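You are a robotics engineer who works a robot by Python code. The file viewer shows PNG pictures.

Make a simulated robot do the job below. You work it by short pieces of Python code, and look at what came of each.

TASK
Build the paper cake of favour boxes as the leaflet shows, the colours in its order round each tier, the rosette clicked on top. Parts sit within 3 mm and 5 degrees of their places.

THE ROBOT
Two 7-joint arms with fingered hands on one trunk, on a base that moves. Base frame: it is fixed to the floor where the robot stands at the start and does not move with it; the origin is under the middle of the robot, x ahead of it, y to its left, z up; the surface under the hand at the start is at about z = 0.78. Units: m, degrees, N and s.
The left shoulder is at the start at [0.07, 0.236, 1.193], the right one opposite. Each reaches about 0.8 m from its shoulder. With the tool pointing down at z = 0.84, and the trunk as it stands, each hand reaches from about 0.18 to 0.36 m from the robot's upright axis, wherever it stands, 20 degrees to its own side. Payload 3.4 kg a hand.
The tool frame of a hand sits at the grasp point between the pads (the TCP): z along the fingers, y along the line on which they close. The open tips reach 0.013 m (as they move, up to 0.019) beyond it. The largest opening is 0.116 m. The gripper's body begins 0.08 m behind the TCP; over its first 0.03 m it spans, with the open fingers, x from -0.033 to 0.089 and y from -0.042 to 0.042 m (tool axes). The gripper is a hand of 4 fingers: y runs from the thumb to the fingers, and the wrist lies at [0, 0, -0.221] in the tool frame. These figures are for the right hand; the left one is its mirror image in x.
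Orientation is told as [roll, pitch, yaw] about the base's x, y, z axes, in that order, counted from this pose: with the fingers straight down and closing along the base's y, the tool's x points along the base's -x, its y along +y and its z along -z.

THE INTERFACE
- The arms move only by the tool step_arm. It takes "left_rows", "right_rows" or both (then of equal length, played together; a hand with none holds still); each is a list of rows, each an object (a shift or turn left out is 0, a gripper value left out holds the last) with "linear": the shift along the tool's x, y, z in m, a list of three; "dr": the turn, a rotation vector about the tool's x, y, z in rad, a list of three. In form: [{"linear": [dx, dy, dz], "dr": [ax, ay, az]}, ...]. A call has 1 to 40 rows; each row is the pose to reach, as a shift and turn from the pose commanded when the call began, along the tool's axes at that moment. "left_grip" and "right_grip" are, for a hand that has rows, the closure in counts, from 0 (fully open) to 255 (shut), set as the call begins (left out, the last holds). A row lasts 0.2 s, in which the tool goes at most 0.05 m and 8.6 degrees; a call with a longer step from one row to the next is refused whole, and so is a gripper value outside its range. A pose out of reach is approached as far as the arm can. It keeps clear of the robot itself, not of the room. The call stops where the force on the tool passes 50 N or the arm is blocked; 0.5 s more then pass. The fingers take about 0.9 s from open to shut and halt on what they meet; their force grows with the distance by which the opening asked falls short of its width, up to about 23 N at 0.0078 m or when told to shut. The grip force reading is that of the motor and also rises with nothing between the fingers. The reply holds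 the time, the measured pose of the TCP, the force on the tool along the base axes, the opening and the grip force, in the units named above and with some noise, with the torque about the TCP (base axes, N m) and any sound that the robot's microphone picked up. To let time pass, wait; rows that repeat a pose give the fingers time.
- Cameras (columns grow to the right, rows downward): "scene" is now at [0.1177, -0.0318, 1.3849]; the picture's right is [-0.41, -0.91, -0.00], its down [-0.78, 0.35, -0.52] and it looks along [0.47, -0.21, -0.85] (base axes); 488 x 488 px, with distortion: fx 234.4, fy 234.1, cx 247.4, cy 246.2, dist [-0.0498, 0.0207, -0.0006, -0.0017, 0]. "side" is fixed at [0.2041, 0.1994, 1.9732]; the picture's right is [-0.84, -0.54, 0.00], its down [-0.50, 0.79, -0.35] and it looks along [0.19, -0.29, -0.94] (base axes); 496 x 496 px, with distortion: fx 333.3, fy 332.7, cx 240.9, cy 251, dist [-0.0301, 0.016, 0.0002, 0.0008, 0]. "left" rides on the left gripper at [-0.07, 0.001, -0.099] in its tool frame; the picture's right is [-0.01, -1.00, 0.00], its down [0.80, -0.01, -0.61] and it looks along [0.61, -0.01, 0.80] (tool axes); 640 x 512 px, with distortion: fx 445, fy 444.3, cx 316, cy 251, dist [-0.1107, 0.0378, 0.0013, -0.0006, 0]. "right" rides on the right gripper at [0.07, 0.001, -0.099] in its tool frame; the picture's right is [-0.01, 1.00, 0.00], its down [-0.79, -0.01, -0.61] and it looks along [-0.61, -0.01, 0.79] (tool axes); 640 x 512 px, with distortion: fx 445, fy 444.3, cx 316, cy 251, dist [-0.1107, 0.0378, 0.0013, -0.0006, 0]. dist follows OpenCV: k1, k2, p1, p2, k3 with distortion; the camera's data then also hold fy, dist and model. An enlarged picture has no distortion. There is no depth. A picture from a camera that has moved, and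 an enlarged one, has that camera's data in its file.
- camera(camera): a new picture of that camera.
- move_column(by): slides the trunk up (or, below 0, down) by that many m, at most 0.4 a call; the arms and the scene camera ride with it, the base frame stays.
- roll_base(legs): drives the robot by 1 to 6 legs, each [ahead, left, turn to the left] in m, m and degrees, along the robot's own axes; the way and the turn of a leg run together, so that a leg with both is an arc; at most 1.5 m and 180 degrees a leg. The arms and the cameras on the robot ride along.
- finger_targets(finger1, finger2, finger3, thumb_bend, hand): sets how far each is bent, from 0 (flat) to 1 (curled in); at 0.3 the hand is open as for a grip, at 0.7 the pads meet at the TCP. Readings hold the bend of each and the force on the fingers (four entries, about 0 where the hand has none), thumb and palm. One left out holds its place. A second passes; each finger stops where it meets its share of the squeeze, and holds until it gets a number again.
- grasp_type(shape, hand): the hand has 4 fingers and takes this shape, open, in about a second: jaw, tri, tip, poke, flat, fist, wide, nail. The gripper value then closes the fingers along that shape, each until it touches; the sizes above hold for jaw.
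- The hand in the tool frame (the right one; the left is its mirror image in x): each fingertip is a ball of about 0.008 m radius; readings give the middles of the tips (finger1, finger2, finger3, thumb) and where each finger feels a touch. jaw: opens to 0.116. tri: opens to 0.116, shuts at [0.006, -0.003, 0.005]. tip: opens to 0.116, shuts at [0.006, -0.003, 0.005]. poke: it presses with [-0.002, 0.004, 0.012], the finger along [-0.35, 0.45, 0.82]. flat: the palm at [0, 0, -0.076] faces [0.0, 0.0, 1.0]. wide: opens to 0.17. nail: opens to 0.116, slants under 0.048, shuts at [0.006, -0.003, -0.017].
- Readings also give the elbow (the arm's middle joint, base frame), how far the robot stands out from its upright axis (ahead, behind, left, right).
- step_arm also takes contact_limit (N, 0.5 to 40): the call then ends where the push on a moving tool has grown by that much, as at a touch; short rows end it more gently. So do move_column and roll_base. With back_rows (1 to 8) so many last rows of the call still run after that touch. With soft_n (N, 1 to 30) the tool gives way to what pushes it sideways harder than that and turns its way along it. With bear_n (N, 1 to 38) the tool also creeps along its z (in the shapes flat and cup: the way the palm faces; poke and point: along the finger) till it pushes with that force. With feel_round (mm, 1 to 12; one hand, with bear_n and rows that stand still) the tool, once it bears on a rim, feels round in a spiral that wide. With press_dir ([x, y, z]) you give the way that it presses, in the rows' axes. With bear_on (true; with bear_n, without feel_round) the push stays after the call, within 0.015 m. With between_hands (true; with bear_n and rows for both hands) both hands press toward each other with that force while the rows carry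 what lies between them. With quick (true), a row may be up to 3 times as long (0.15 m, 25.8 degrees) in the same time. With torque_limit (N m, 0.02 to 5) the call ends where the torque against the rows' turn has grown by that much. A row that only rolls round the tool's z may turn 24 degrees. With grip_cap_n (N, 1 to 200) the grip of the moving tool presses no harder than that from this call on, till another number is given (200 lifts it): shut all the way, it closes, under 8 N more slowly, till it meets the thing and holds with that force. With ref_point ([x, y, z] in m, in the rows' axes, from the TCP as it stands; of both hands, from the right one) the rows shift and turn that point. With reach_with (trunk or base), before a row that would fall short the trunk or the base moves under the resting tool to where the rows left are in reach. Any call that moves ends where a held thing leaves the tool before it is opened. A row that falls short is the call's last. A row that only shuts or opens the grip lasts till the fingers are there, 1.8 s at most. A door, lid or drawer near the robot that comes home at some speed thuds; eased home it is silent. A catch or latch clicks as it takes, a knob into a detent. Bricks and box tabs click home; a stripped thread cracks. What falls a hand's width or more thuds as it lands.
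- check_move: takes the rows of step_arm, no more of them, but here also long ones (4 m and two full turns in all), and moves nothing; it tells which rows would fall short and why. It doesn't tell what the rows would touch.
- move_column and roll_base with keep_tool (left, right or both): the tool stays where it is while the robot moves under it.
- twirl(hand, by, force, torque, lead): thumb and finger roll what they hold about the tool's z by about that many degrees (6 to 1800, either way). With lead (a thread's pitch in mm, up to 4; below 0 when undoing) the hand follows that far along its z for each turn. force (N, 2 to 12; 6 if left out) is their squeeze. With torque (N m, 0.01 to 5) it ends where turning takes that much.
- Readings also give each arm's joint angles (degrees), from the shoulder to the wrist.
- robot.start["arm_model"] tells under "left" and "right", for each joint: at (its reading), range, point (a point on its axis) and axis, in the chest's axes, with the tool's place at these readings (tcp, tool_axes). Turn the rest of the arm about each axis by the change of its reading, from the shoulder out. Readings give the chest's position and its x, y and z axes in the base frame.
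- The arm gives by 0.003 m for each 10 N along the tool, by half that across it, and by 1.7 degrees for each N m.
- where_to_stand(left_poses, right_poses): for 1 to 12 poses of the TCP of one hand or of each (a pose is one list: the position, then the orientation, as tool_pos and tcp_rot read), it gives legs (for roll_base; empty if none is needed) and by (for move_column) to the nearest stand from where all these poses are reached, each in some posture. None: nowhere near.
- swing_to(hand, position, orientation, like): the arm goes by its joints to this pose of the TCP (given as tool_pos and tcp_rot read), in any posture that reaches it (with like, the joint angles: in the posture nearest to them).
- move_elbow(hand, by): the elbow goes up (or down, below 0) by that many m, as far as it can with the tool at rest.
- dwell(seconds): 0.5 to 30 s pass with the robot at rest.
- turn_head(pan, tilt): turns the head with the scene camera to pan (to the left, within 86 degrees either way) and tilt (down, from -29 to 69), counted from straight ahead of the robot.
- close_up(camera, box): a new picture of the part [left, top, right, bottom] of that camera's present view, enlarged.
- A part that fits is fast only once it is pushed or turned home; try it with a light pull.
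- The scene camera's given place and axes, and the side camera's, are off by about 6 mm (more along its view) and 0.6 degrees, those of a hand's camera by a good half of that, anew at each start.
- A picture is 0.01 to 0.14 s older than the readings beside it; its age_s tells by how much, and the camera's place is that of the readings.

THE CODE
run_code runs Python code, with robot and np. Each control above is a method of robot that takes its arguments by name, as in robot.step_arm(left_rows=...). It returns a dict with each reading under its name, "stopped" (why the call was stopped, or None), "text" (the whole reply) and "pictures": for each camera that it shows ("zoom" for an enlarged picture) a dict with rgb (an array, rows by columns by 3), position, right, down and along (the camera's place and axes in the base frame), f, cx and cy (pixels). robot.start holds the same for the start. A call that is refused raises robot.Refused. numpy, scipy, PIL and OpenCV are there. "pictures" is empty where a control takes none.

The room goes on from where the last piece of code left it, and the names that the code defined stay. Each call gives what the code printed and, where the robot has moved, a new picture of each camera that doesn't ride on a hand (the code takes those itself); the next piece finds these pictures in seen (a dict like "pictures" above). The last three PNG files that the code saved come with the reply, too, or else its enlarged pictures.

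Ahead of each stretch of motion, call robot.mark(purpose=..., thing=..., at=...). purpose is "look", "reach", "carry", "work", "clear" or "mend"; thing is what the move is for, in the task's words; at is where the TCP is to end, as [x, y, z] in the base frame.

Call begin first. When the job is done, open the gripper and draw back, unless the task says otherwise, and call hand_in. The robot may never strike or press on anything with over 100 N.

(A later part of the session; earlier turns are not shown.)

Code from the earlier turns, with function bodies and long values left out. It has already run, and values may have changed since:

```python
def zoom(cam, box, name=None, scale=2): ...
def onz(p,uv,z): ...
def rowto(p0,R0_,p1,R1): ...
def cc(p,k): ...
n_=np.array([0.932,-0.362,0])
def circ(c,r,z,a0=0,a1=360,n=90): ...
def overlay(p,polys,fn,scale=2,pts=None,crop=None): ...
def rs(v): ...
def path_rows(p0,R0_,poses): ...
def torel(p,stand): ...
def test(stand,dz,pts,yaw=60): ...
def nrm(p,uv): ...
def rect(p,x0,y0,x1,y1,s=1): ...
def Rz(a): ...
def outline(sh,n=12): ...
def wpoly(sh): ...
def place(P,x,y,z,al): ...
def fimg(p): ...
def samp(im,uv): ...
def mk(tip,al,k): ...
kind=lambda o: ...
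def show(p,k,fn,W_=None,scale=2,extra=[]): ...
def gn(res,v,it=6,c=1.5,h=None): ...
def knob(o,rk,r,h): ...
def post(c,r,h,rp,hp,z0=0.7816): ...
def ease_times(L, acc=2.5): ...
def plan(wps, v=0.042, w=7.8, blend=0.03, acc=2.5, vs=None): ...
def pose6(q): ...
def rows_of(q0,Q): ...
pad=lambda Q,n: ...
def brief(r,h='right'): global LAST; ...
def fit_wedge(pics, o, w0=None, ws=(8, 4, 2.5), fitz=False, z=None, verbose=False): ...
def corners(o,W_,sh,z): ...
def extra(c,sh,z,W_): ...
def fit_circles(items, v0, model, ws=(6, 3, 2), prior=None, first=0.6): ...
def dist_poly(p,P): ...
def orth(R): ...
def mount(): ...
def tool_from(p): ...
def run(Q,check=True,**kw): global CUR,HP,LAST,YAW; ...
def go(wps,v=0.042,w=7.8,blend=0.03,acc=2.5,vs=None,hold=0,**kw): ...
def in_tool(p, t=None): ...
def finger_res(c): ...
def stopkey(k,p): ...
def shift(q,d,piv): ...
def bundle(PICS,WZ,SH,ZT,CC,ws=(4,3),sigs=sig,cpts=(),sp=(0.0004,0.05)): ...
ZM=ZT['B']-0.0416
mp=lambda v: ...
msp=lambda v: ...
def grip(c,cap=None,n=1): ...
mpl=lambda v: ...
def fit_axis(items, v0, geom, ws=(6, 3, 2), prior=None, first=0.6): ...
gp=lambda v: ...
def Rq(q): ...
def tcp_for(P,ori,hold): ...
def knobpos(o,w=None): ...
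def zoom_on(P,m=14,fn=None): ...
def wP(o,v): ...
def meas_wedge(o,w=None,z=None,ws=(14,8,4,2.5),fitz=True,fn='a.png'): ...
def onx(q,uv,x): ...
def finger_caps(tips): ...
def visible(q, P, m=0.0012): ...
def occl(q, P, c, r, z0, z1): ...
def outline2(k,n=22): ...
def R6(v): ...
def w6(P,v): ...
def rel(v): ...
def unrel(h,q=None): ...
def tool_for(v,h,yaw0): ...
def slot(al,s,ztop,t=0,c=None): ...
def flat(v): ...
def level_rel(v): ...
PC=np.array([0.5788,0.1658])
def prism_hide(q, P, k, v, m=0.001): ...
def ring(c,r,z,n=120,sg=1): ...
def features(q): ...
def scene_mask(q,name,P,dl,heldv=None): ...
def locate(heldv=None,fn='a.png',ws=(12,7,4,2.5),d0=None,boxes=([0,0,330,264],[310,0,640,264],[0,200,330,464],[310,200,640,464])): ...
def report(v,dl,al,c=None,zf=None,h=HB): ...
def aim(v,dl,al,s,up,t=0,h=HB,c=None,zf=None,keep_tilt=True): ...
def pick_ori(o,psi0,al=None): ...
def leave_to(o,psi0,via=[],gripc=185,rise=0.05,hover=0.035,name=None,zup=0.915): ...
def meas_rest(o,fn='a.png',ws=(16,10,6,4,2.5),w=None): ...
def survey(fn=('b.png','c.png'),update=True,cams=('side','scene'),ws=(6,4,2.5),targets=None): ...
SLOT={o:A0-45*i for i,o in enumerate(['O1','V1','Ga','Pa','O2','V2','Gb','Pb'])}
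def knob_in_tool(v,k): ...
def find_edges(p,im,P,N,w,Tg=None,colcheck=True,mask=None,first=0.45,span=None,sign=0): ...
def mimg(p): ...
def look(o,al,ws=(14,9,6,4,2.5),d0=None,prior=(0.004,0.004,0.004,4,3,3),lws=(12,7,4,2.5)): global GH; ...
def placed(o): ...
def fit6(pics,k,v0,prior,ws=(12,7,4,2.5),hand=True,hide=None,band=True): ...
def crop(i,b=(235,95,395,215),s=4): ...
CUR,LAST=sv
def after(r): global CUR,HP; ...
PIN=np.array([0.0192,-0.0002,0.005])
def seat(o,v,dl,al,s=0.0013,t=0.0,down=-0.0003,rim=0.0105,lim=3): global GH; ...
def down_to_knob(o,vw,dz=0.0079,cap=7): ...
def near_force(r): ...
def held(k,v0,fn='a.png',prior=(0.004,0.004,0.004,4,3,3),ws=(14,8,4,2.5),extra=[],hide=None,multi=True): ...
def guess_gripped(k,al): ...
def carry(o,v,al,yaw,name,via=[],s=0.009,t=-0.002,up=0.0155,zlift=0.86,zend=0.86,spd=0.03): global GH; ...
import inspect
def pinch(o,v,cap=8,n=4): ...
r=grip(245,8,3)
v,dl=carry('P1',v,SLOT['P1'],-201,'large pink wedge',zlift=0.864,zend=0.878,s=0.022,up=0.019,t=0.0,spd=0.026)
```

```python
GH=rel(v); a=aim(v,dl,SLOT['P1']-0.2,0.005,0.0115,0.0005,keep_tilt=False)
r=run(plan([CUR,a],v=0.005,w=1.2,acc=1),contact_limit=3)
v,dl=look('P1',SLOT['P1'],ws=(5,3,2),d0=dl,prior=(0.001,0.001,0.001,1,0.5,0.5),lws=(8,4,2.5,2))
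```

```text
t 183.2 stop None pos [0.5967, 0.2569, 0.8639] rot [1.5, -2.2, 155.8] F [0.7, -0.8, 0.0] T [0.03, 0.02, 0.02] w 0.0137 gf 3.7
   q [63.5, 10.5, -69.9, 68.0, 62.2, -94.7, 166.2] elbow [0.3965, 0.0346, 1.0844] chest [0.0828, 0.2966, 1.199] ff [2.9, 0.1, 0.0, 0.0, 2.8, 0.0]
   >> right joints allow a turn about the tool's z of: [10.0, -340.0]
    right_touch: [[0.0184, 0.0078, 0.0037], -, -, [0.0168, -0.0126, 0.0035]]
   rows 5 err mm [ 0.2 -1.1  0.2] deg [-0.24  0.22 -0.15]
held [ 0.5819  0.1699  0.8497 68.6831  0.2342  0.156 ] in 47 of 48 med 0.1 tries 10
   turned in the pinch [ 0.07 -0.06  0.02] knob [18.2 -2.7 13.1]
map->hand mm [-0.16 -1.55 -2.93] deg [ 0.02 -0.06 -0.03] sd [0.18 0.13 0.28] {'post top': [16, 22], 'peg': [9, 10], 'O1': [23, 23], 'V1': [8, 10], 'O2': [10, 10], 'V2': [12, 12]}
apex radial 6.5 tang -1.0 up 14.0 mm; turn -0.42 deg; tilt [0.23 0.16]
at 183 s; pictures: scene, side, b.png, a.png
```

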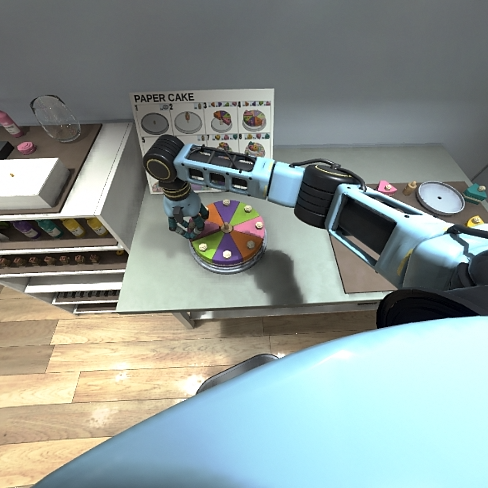

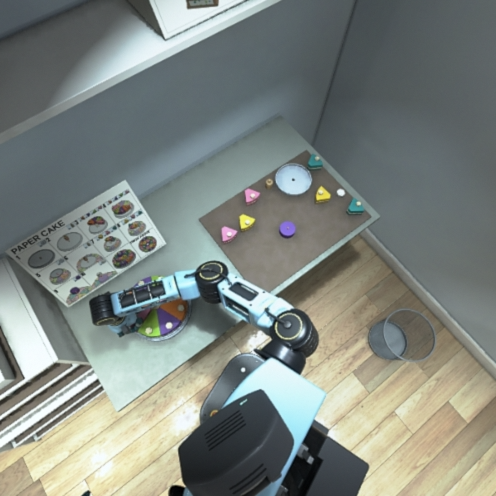

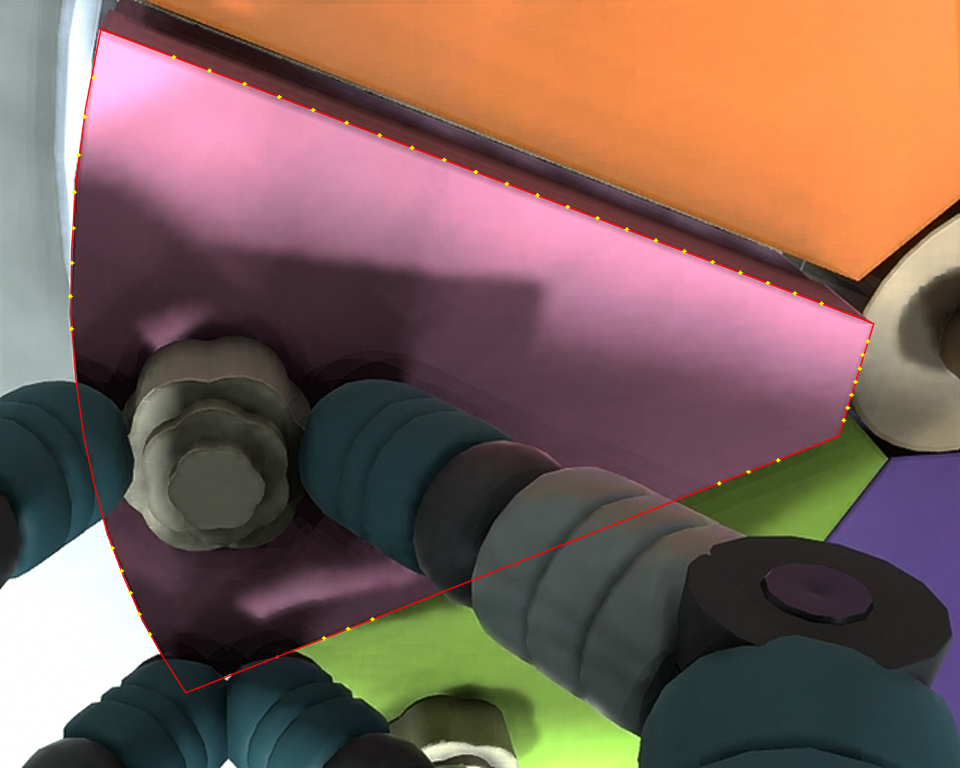

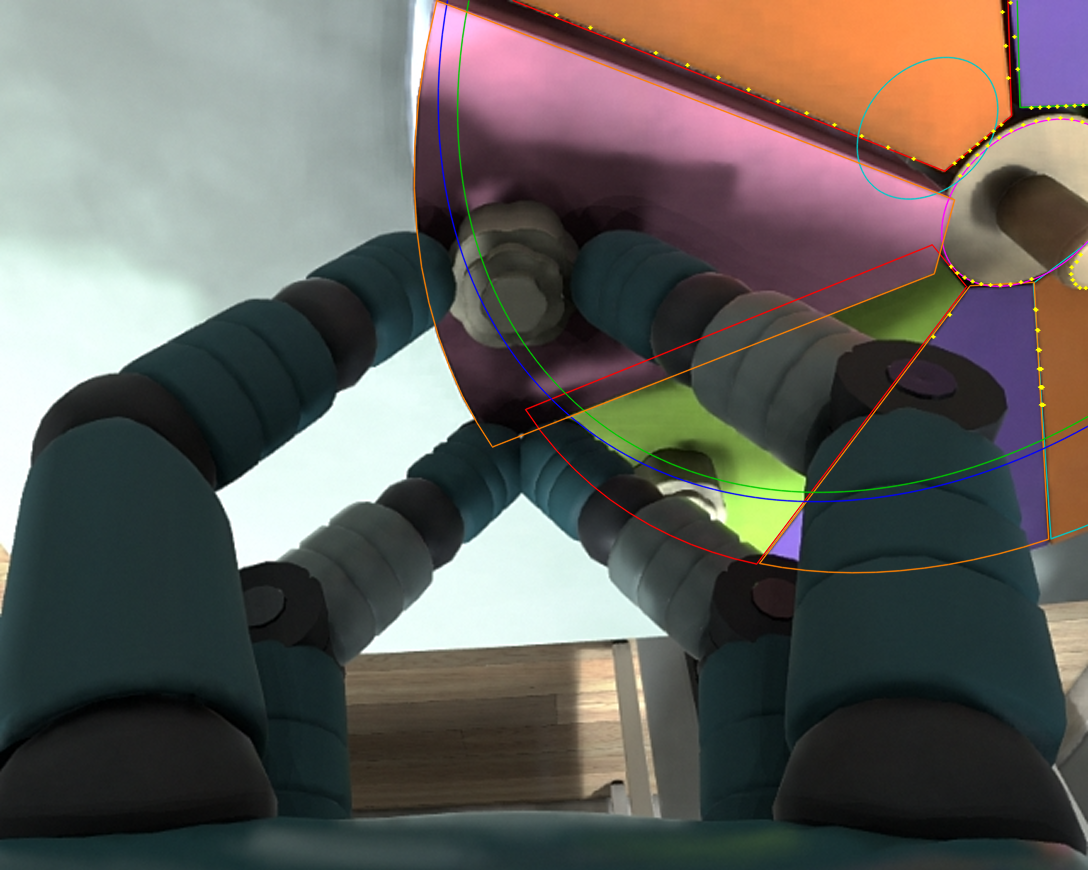

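```python
src=inspect.getsource(locate).replace("boxes=([0,0,330,264]","pr=(0.002,0.002,0.0015),skip=(),boxes=([0,0,330,264]").replace("np.r_[0.002,0.002,0.0015,np.radians","np.r_[pr,np.radians").replace("if len(P)==0: continue","if len(P)==0 or name in skip: continue")
import linecache
def redef(src,name):
    fn='<%s>'%name; linecache.cache[fn]=(len(src),None,src.splitlines(True),fn); exec(compile(src,fn,'exec'),globals())
redef(src,'locate')
for pr,skip in [((0.002,0.002,0.0001),()),((0.002,0.002,0.0015),('post top','peg'))]:
    d2=locate(('B',v),d0=np.array([0.00197,0.00034,-0.00082]),ws=(8,4,2.5,2),pr=pr,skip=skip); report(v,d2,SLOT['P1'])
z=zoom('right',[480,40,640,200],'c.png')
```

```text
map->hand mm [ 1.18 -0.6  -0.88] deg [ 0.08 -0.06 -0.02] sd [0.12 0.11 0.1 ] {'post top': [15, 21], 'peg': [6, 8], 'O1': [20, 23], 'O2': [10, 10], 'V2': [12, 12]}
apex radial 5.1 tang -0.1 up 12.0 mm; turn -0.42 deg; tilt [0.23 0.16]
map->hand mm [ 0.91 -0.78 -1.25] deg [-0.02 -0.01 -0.15] sd [0.35 0.26 0.53] {'O1': [23, 23], 'V1': [9, 9], 'O2': [10, 10], 'V2': [12, 12], 'G1': [3, 3]}
apex radial 5.4 tang -0.3 up 12.3 mm; turn -0.42 deg; tilt [0.23 0.16]
at 183 s; pictures: a.png, c.png
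```

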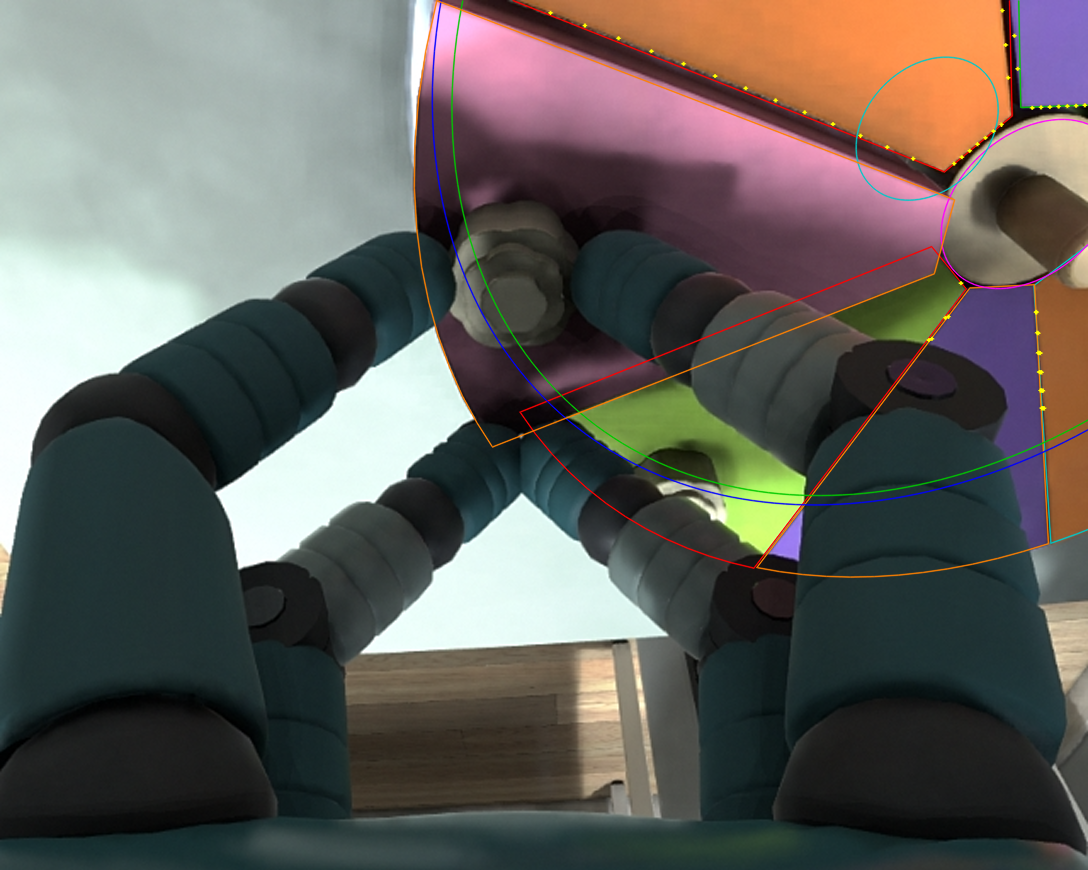

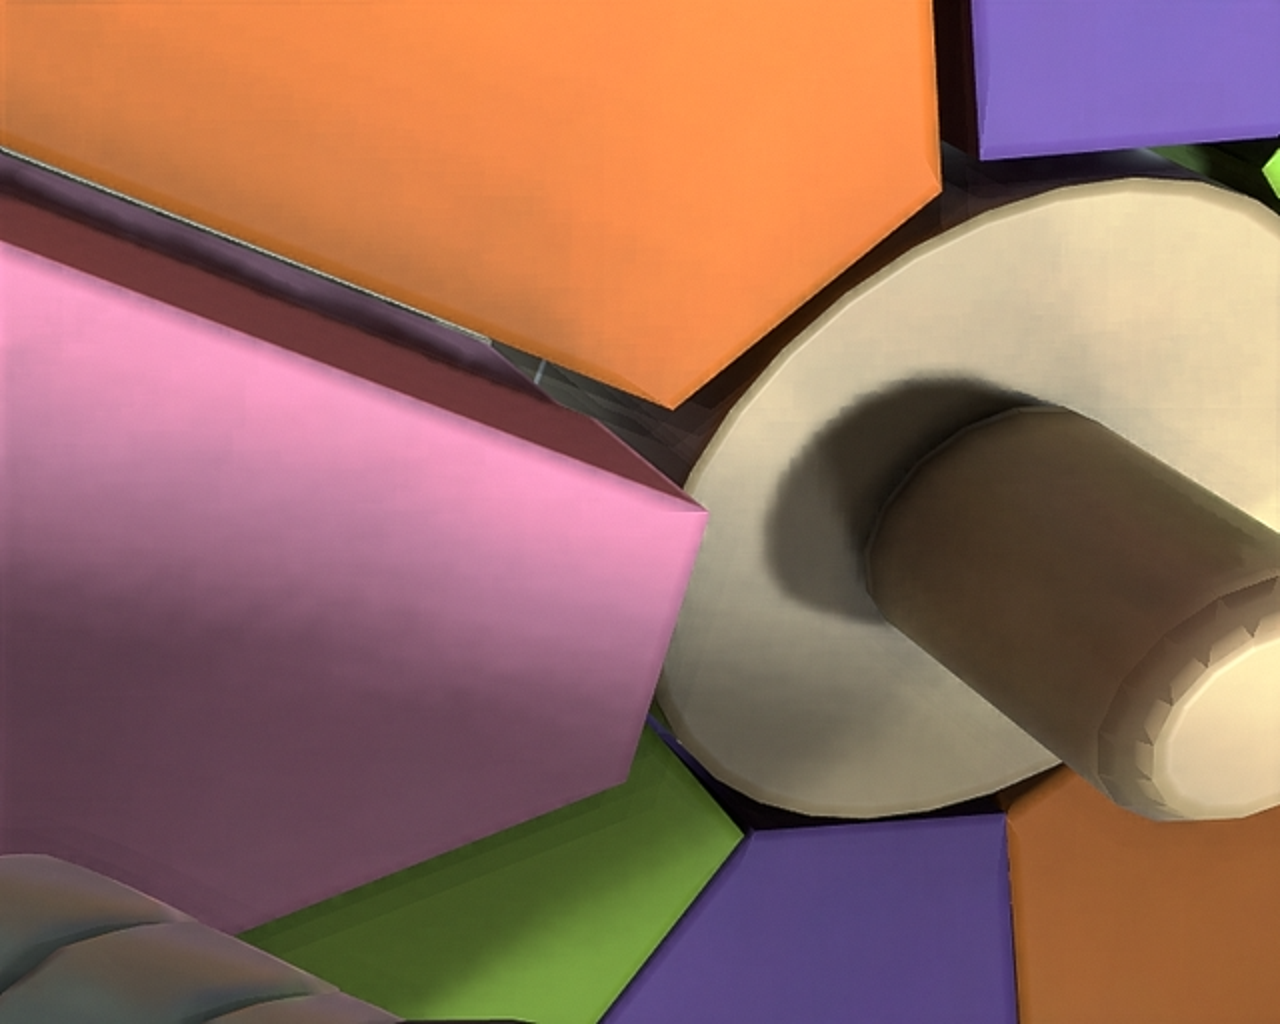

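```python
dl=np.array([0.0011,-0.00065,-0.001])
v,dl=seat('P1',v,dl,SLOT['P1']-0.1,s=0.0012,t=0.0005,down=-0.001,rim=0.0095)
```

```text
t 184.8 stop None pos [0.5953, 0.2548, 0.8513] rot [1.6, -2.3, 155.8] F [-0.2, -0.3, 1.0] T [0.0, -0.03, -0.02] w 0.0134 gf 3.3
   q [63.4, 11.6, -71.8, 68.5, 63.1, -93.0, 166.6] elbow [0.397, 0.0308, 1.0819] chest [0.0822, 0.2961, 1.1963] ff [3.4, 0.0, 0.1, 0.0, 2.8, 0.0]
   >> right joints allow a turn about the tool's z of: [10.0, -340.0]
    right_touch: [[0.0182, 0.008, 0.0038], -, -, [0.0176, -0.0119, 0.0036]]
   rows 7 err mm [ 0.2 -0.7  1.5] deg [-0.23  0.21 -0.2 ]
held [ 0.58    0.1656  0.8389 69.0315 -0.1795  0.2521] in 48 of 48 med 0.05 tries 1
   turned in the pinch [-0.39  0.05  0.25] knob [18.2 -2.6 12.6]
map->hand mm [ 1.96 -0.44  0.15] deg [ 0.07  0.   -0.06] sd [0.07 0.06 0.09] {'rim out': [12, 12], 'O1': [25, 25], 'post top': [14, 23], 'peg': [3, 4], 'V1': [8, 8], 'O2': [9, 9], 'V2': [11, 11], 'G1': [6, 12]}
apex radial -0.1 tang 0.8 up 0.1 mm; turn 0.03 deg; tilt [-0.18  0.25]
at 185 s; pictures: scene, side, b.png, a.png
```

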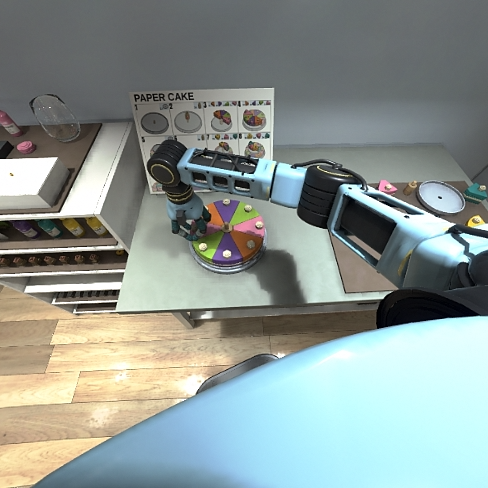

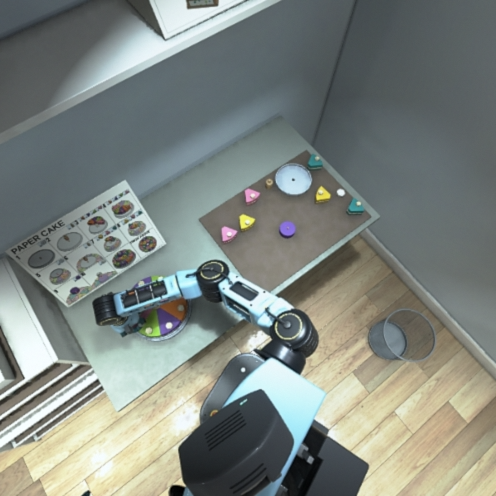

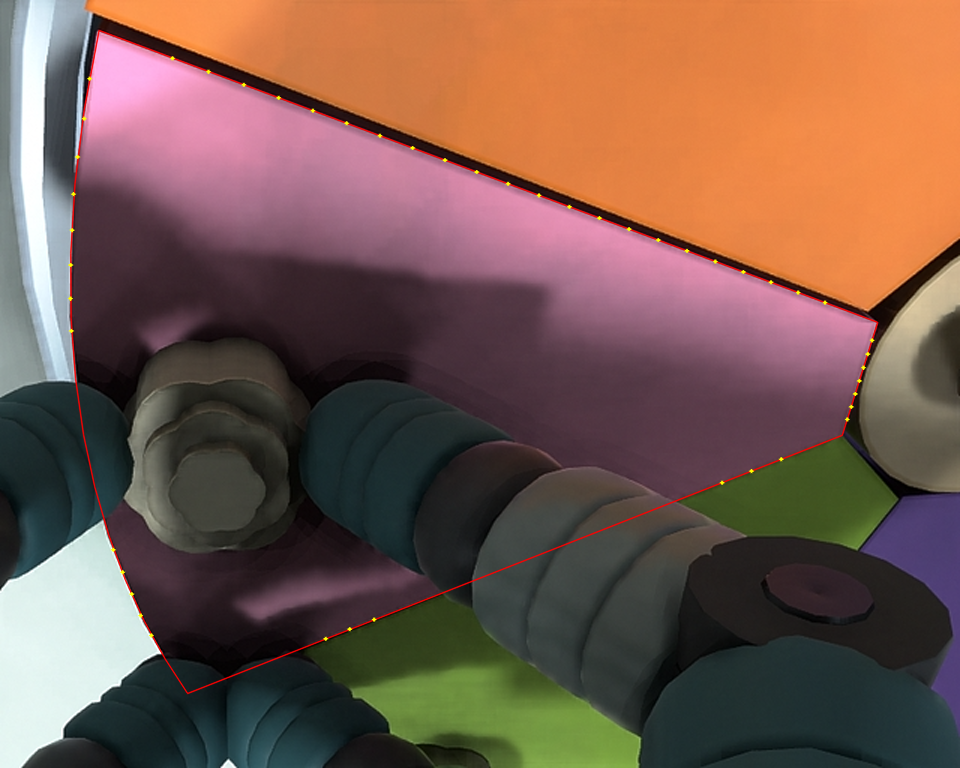

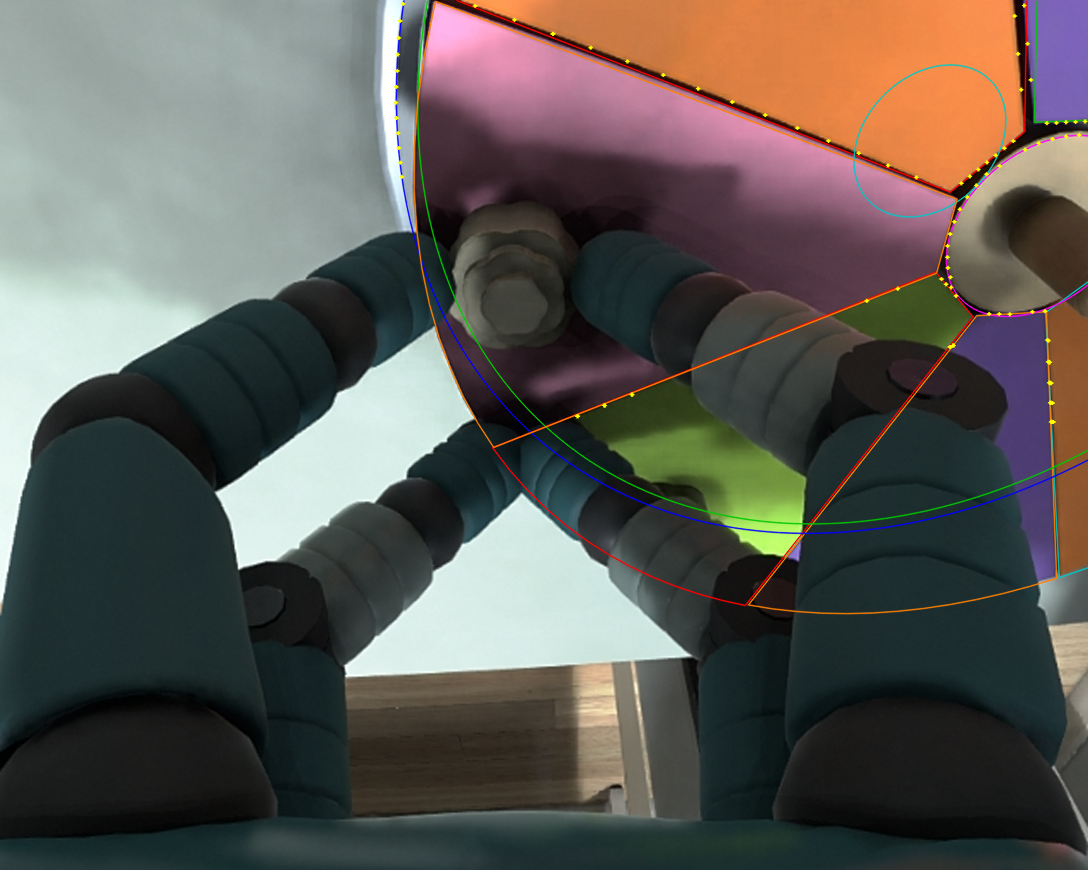

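```python
placed('P1')
S1=cc(zoom('side',[255,140,335,220],'a.png'),'side')
S2=cc(zoom('scene',[398,160,482,244],'b.png'),'scene')
S3=cc(zoom('scene',[128,85,278,200],'c.png'),'scene')
```

```text
at 185 s; pictures: a.png, b.png, c.png
```

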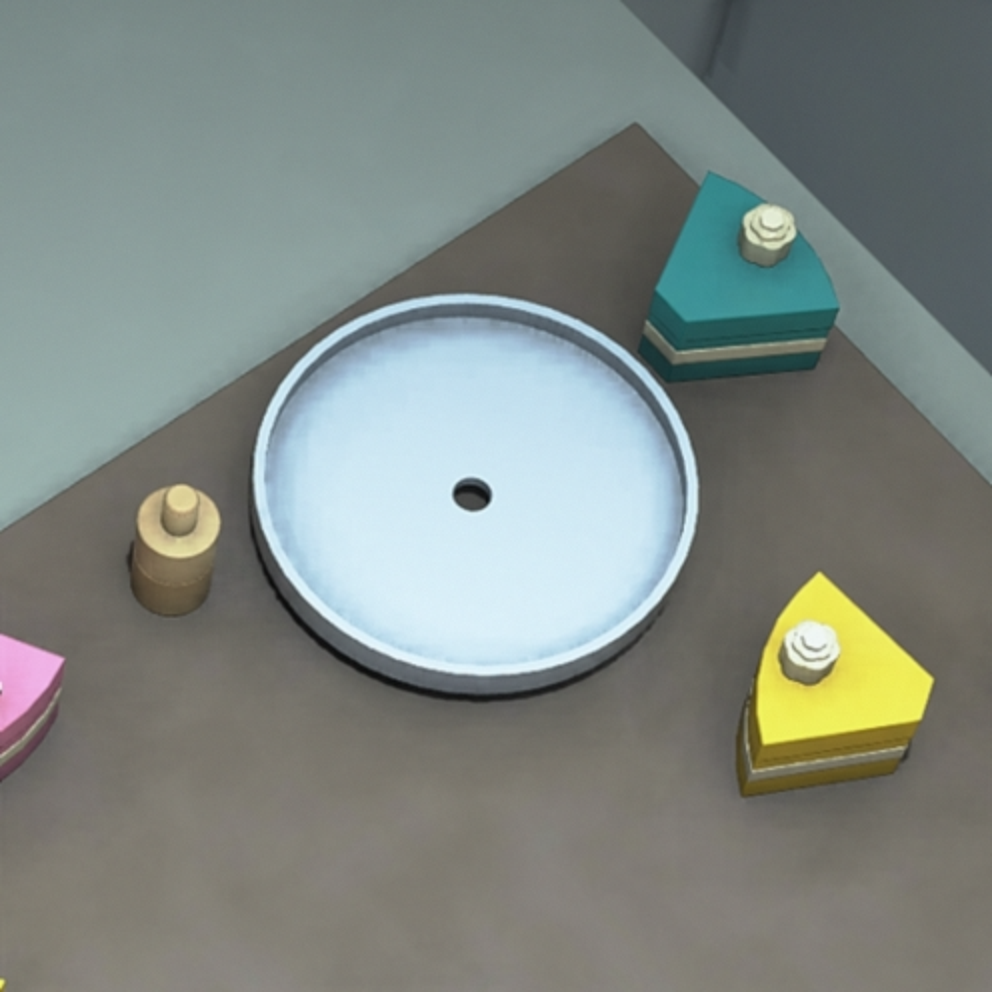

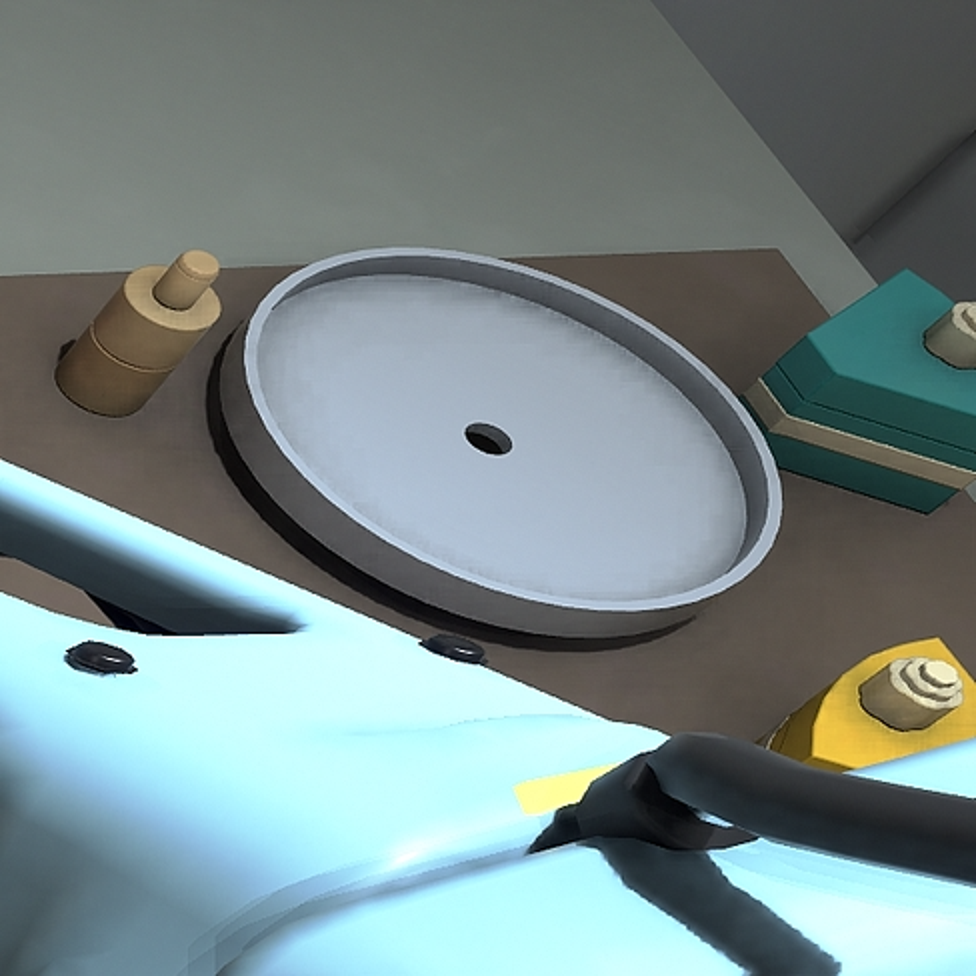

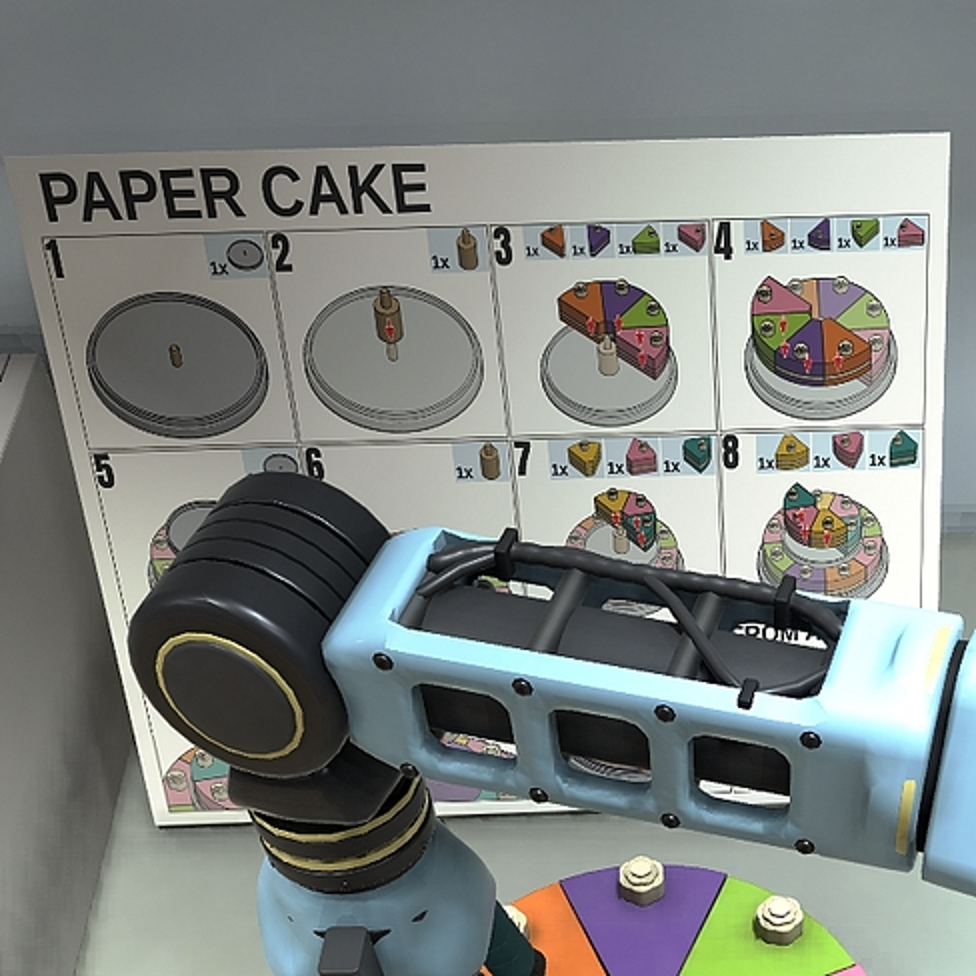

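```python
print(ZM)
for q,uvh in ((S1,(472/2,494/2)),(S2,(488/2,438/2))):
    c0=onz(q,np.array([uvh]),ZM+0.004)[0]; d=q['position']-c0; az=np.degrees(np.arctan2(d[1],d[0])); print(c0,az)
    model=lambda v:[(v[0],v[1],ZM+v[2],v[3]),(v[0],v[1],ZM+v[2],v[4]),(v[0],v[1],ZM+v[5],v[4]),(v[0],v[1],ZM,v[3]),(v[0],v[1],ZM+v[5],v[6])]
    items=[(q,0,0,355,1),(q,1,0,355,-1),(q,2,az+130,az+230,1),(q,3,az-50,az+50,1),(q,4,0,345,1)]
    f=fit_circles(items,np.array([c0[0],c0[1],0.012,0.0745,0.0705,0.004,0.0067]),model,ws=(5,3,2,1.5),prior=[0.01,0.01,0.003,0.003,0.003,0.003,0.002],first=0.6)
    print(np.round(f[0]*1000,2),f[1:4])
    overlay(q,[circ(c[:2],c[3],c[2]) for c in model(f[0])],'a.png' if q is S1 else 'b.png',scale=2.2,pts=np.vstack([m[3] for m in f[4]]))
```

```text
0.7884852939182706
[ 0.4334 -0.5544  0.7925] 106.95997755709107
[ 433.73 -554.39   12.11   73.92   73.94    4.13    6.44] (243, 247, 0.06332004424214292)
[ 0.4357 -0.561   0.7925] 105.79421765762588
[ 435.71 -560.75   12.18   74.38   70.8     4.1     6.51] (258, 258, 0.07131310728390496)
at 185 s; pictures: a.png, b.png
```

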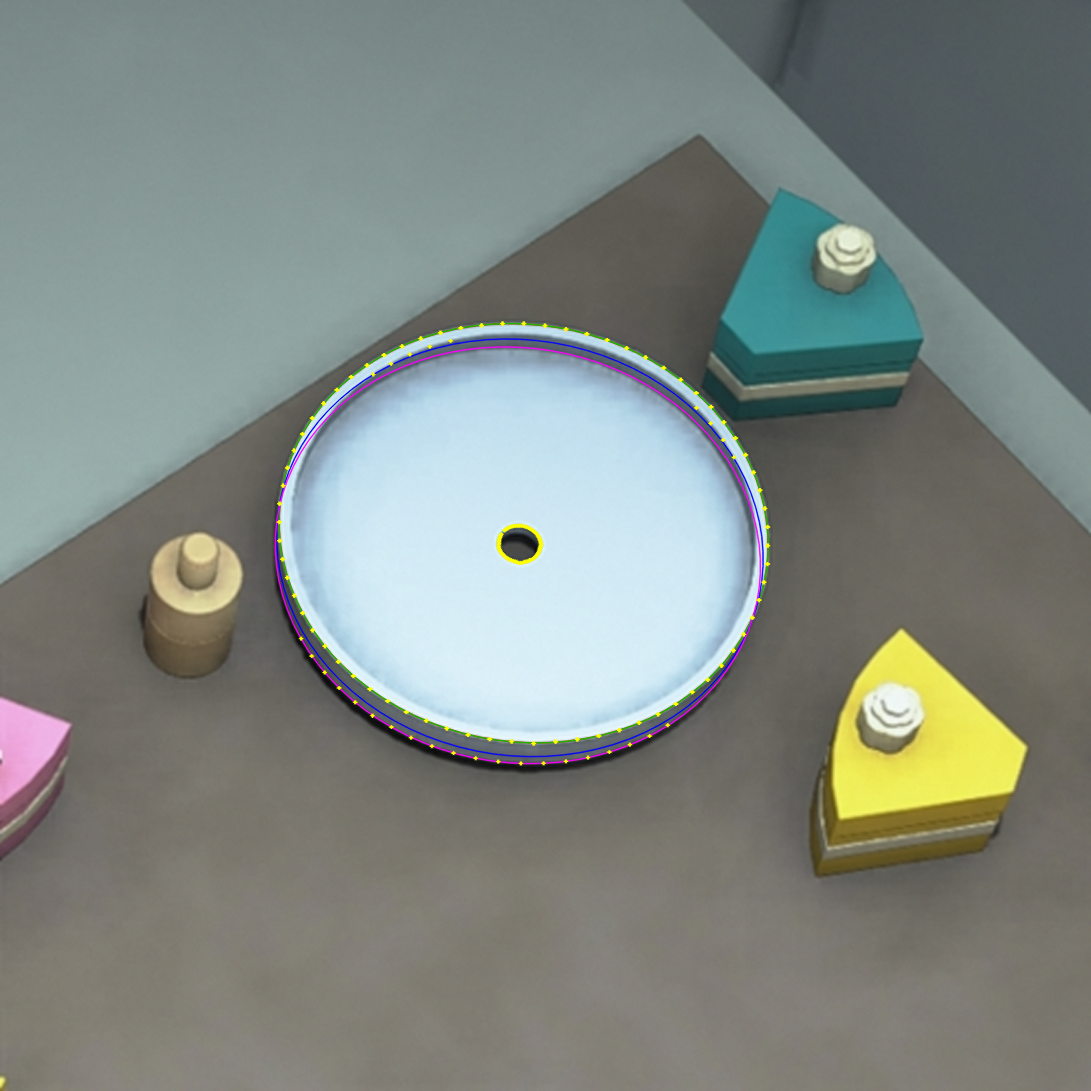

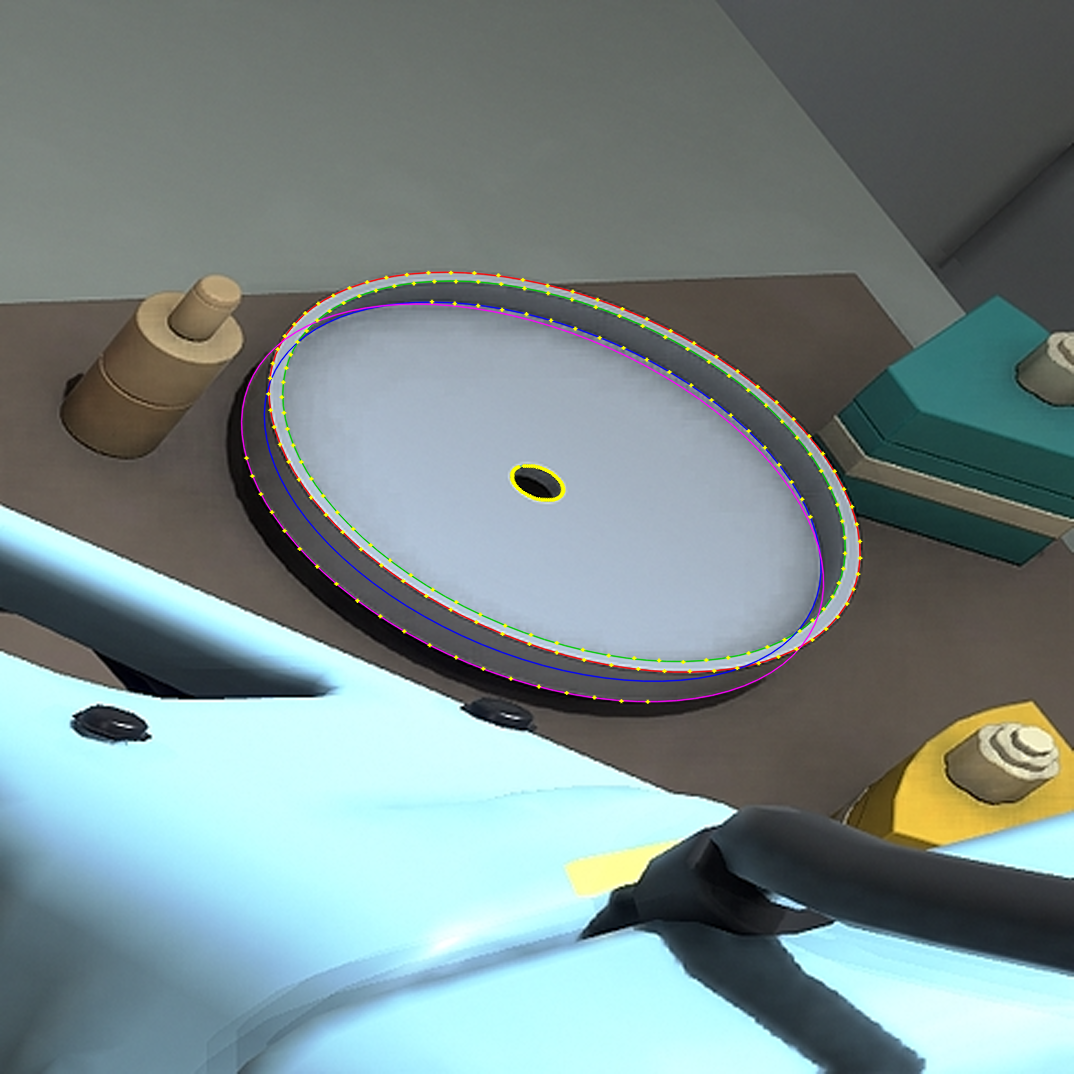

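```python
SPL=np.array([0.434,-0.5555]); RO2=0.0738; RI2=0.0702
SLOT.update({'y2':9.1,'p2':-50.9,'t1':-110.9,'y1':189.1,'p1':129.1,'t2':69.1})
BA=np.array([0.0817,0.297]); print(LAST['text'])
def eq(q,st):
    q=np.array(list(q)+[0]*(6-len(q)),float); p=torel(q[:3],st); return np.r_[p[:2]+BA,p[2],q[3]-st[2],q[4:]]
def chk(seq,st):
    Q=[eq(q,st) for q in seq]; W=[CUR]+Q; D=[]
    for a,b in zip(W[:-1],W[1:]):
        n=int(max(1,np.ceil(abs(b[3]-a[3])/60)))
        for t in np.linspace(0,1,n+1)[1:]: D.append(a+(b-a)*t)
    return robot.check_move(right_rows=rows_of(CUR,np.array(D)))['text'].split('right fingertips')[0].strip()
PY={'y2':(-77.8,-80.9),'p2':(-111,39),'t1':(-21.5,-21),'y1':(-111,-81),'p1':(-111,-141),'t2':(-205.4,-21)}
def sk(o,s=0.0): a=np.radians(SLOT[o]); return PC+(0.056+s)*np.array([np.cos(a),np.sin(a)])
st=(0.056,0.019,30)
ck=[*PC,0.95,-111]; mid=[0.52,-0.15,0.94,-111]
print('plate',chk([ck,mid,[*SPL,0.93,-135],[*SPL,0.795,-135],[*SPL,0.9,-135],mid,[*PC,0.88,-111],[*PC,0.845,-111]],st))
for o,(a,b) in PY.items():
    k=knobpos(o); m=list(mid); m[3]=(a+b)/2
    seq=[ck,mid,tcp_for([*k,0.9],[a,0,-12],PIN),tcp_for([*k,0.832],[a,0,-12],PIN),tcp_for([*k,0.93],[a,0,-12],PIN),m,tcp_for([*sk(o,0.012),0.95],[b,0,-12],PIN),tcp_for([*sk(o,0.012),0.888],[b,0,-12],PIN)]
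    print(o,chk(seq,st))
for y in (-111,-66,-21): print('box',y,chk([ck,mid,[0.342,-0.339,0.88,y],[0.342,-0.339,0.805,y]],st))
print('ros',chk([ck,mid,[0.243,-0.6,0.88,-111],[0.243,-0.6,0.80,-111]],st))
```

```text
t: 184.8
left_tool_pos: [0.3488, 0.6756, 1.0769]
left_tcp_rot: [-0.2, 0.0, -0.1]
left_ft_force: [-0.6, 0.2, -0.8]
left_torque: [0.0, 0.02, -0.01]
left_width: 0.1159
left_finger_force: 0.0
left_shape: jaw
left_bend: [0.3, 0.3, 0.3, 0.3]
left_finger forces: [0.0, 0.0, 0.0, 0.0, 0.1, 0.0]
left_fingertips: [[-0.0193, 0.0657, 0.0051], [0.0184, 0.0664, 0.0053], [0.0181, -0.0661, 0.0056], [-0.0189, -0.067, 0.0054]]
left_joint angles: [100.9, 108.7, -75.5, 137.4, -73.6, 109.0, -59.0]
left_elbow: [0.0886, 0.7981, 1.1903]
right_tool_pos: [0.5953, 0.2548, 0.8513]
right_tcp_rot: [1.6, -2.3, 155.8]
right_ft_force: [-0.2, -0.3, 1.0]
right_torque: [0.0, -0.03, -0.02]
right_width: 0.0134
right_finger_force: 3.3
right_shape: tri
right_bend: [0.66, 0.72, 0.7, 0.62]
right_finger forces: [3.4, 0.0, 0.1, 0.0, 2.8, 0.0]
right_fingertips: [[0.0186, 0.0137, 0.0038], [-0.0187, 0.0047, 0.0048], [-0.0192, -0.0082, 0.0039], [0.0191, -0.0187, 0.0043]]
right_touch: [[0.0182, 0.008, 0.0038], -, -, [0.0176, -0.0119, 0.0036]]
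right_joint angles: [63.4, 11.6, -71.8, 68.5, 63.1, -93.0, 166.6]
right_elbow: [0.397, 0.0308, 1.0819]
right joints allow a turn about the tool's z of: [10.0, -340.0]
trunk travel left (down, up): [-0.704, 0.236]
robot x, y, heading: [0.0817, 0.2971, -0.0]
stands out: [0.612, 0.263, 0.571, 0.337]
chest position: [0.0822, 0.2961, 1.1963]
chest axes: [[1.0, -0.0015, -0.002], [0.0015, 1.0, -0.0013], [0.002, 0.0013, 1.0]]
head pan, tilt: [-24.3, 58.5]
plate every row is in reach
y2 right hand would fall short: row 4, 5, 7, 8, 9 (row 4: joint 2 at its end (1 is at the shoulder); short by 0.214 m and 16.0 degrees; another posture of the arm reaches the last pose; with reach_with the robot looks for a place from which the rows are in reach)
p2 right hand would fall short: row 10, 11 (row 10: joint 6, 7 at its end (1 is at the shoulder); short by 0.055 m and 118.0 degrees; another posture of the arm reaches the last pose; with reach_with the robot looks for a place from which the rows are in reach)
t1 every row is in reach
y1 every row is in reach
p1 every row is in reach
t2 right hand would fall short: row 4, 5, 6, 7, 8, 9 (row 4: joint 4 at its end (1 is at the shoulder); short by 0.164 m and 28.0 degrees; another posture of the arm reaches the last pose; with reach_with the robot looks for a place from which the rows are in reach)
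box -111 right hand would fall short: row 4 (row 4: joint 4 at its end (1 is at the shoulder); short by 0.155 m and 0.0 degrees; another posture of the arm reaches the last pose; with reach_with the robot looks for a place from which the rows are in reach)
box -66 right hand would fall short: row 4 (row 4: joint 4 at its end (1 is at the shoulder); short by 0.155 m and 27.0 degrees; another posture of the arm reaches the last pose; with reach_with the robot looks for a place from which the rows are in reach)
box -21 right hand would fall short: row 4, 5 (row 4: joint 4 at its end (1 is at the shoulder); short by 0.012 m and 4.0 degrees; another posture of the arm reaches the last pose; with reach_with the robot looks for a place from which the rows are in reach)
ros right hand would fall short: row 4 (row 4: joint 2 at its end (1 is at the shoulder); short by 0.299 m and 0.0 degrees; another posture of the arm reaches the last pose; with reach_with the robot looks for a place from which the rows are in reach)
at 185 s; pictures: scene, side
```

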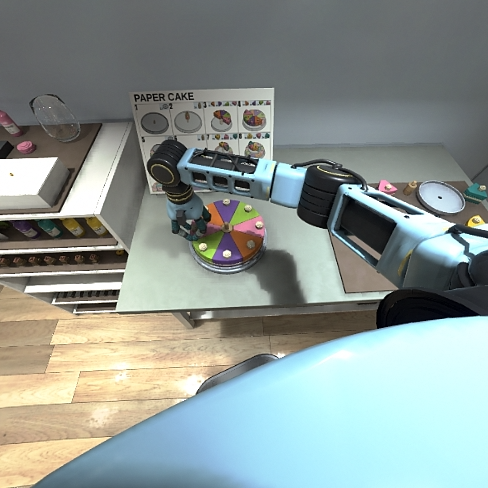

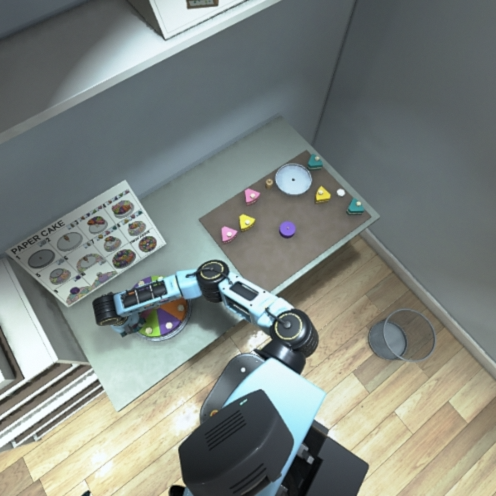

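```python
def shoulder(st): return np.array(st[:2])+Rz(st[2])[:2,:2]@[0.068,-0.234]
def polar(a,b,S,n=4,rmin=0.0):
    a=np.array(list(a)+[0]*(6-len(a)),float); b=np.array(list(b)+[0]*(6-len(b)),float)
    da,db=a[:2]-S,b[:2]-S; t0,t1=np.arctan2(da[1],da[0]),np.arctan2(db[1],db[0]); out=[]
    for t in np.linspace(0,1,n+1)[1:-1]:
        q=a+(b-a)*t; r=max(rmin,np.linalg.norm(da)*(1-t)+np.linalg.norm(db)*t); th=t0+(t1-t0)*t
        rs=np.linalg.norm(q[:2]-S); r=min(r,max(rs,rmin))
        q[:2]=S+r*np.array([np.cos(th),np.sin(th)]); out.append(q)
    return out
def short(t): return 'ok' if 'every row' in t else t.split('short: ')[1].split('; another')[0].replace(' at its end (1 is at the shoulder)','').replace('degrees','deg')[:70]
def test(st,items=None,pitch=-12):
    S=shoulder(st); ck=np.array([*PC,0.95,-111,0,0]); res={}
    for o,(a,b) in PY.items():
        if items and o not in items: continue
        k=knobpos(o); A=tcp_for([*k,0.9],[a,0,pitch],PIN); A2=tcp_for([*k,0.93],[a,0,pitch],PIN); Bq=tcp_for([*sk(o,0.012),0.95],[b,0,pitch],PIN)
        seq=[ck]+polar(ck,A,S,4,0.33)+[A,tcp_for([*k,0.832],[a,0,pitch],PIN),A2]+polar(A2,Bq,S,4,0.33)+[Bq,tcp_for([*sk(o,0.012),0.888],[b,0,pitch],PIN)]
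        res[o]=short(chk(seq,st))
    for nm,p,y in (('plate',SPL,-135),('box',[0.342,-0.339],-111),('ros',[0.243,-0.6],-111)):
        if items and nm not in items: continue
        A=np.array([*p,0.88,y,0,0]); res[nm]=short(chk([ck]+polar(ck,A,S,4,0.33)+[A,[*p,0.80,y]],st))
    return res
import time
for hd,S in ((20,(0.215,-0.155)),(10,(0.2,-0.16)),(0,(0.19,-0.16))):
    b=np.array(S)-Rz(hd)[:2,:2]@[0.068,-0.234]; st=(*b,hd); t0=time.time(); print(np.round(st,3),'u',round(b@n_[:2],3))
    for k,vv in test(st).items(): print('   ',k,vv)
    print(time.time()-t0)
```

```text
[ 0.071  0.042 20.   ] u 0.051
    y2 row 9, 12, 13 (row 9: joint 2; short by 0.135 m and 0.0 deg
    p2 row 11, 12, 13 (row 11: joint 6, 7; short by 0.061 m and 145.0 deg
    t1 ok
    y1 ok
    p1 ok
    t2 row 12, 13 (row 12: joint 1, 2; short by 0.185 m and 25.0 deg
    plate ok
    box ok
    ros ok
11.568336963653564
[ 0.092  0.059 10.   ] u 0.065
    y2 ok
    p2 row 11, 12, 13 (row 11: joint 6, 7; short by 0.06 m and 143.0 deg
    t1 ok
    y1 ok
    p1 ok
    t2 ok
    plate ok
    box ok
    ros ok
6.3191444873809814
[0.122 0.074 0.   ] u 0.087
    y2 row 12, 13 (row 12: joint 2; short by 0.008 m and 0.0 deg; no clear po
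    p2 row 11, 12, 13 (row 11: joint 3, 7; short by 0.056 m and 133.0 deg
    t1 row 6, 7, 8, 9, 10, 11, 12, 13 (row 6: joint 5, 7; short by 0.044 m an
    y1 ok
    p1 ok
    t2 row 12, 13 (row 12: joint 6, 7; short by 0.196 m and 179.0 deg; the la
    plate ok
    box ok
    ros ok
15.242089748382568
at 185 s; pictures: scene, side
```

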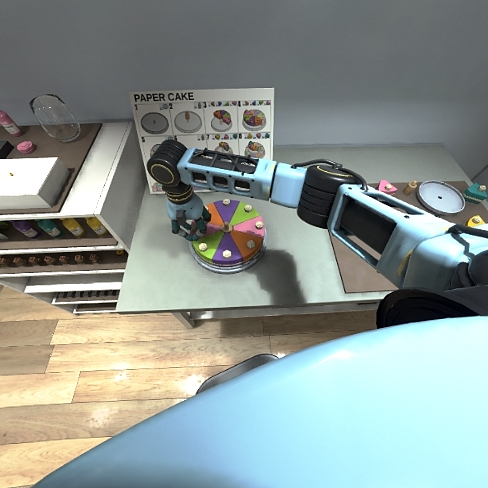

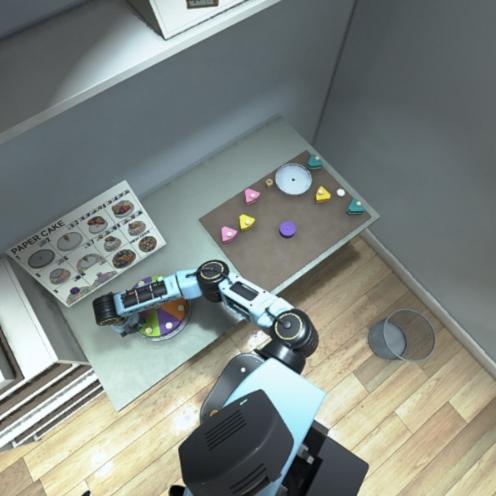

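```python
def rows_of(q0,Q):
    p0,R0_=pose6(q0); rows=[]; prev=np.zeros(3)
    for q in Q:
        r=rowto(p0,R0_,*pose6(q)); d=np.array(r['dr']); n=np.linalg.norm(d)
        if n>1e-6:
            alt=d*(1-2*np.pi/n)
            if np.linalg.norm(alt-prev)<np.linalg.norm(d-prev): d=alt
        r['dr']=d.tolist(); prev=d; rows.append(r)
    return rows
for hd,S in ((12,(0.21,-0.155)),(10,(0.205,-0.15))):
    b=np.array(S)-Rz(hd)[:2,:2]@[0.068,-0.234]; st=(*b,hd); print(np.round(st,3),'u',round(b@n_[:2],3))
    for k,vv in test(st).items(): print('   ',k,vv)
z=zoom('side',[170,300,330,460],'a.png')
```

```text
[ 0.095  0.06  12.   ] u 0.067
    y2 ok
    p2 ok
    t1 ok
    y1 ok
    p1 ok
    t2 ok
    plate ok
    box ok
    ros ok
[ 0.097  0.069 10.   ] u 0.066
    y2 ok
    p2 ok
    t1 ok
    y1 ok
    p1 ok
    t2 ok
    plate ok
    box ok
    ros ok
at 185 s; pictures: scene, side, a.png
```

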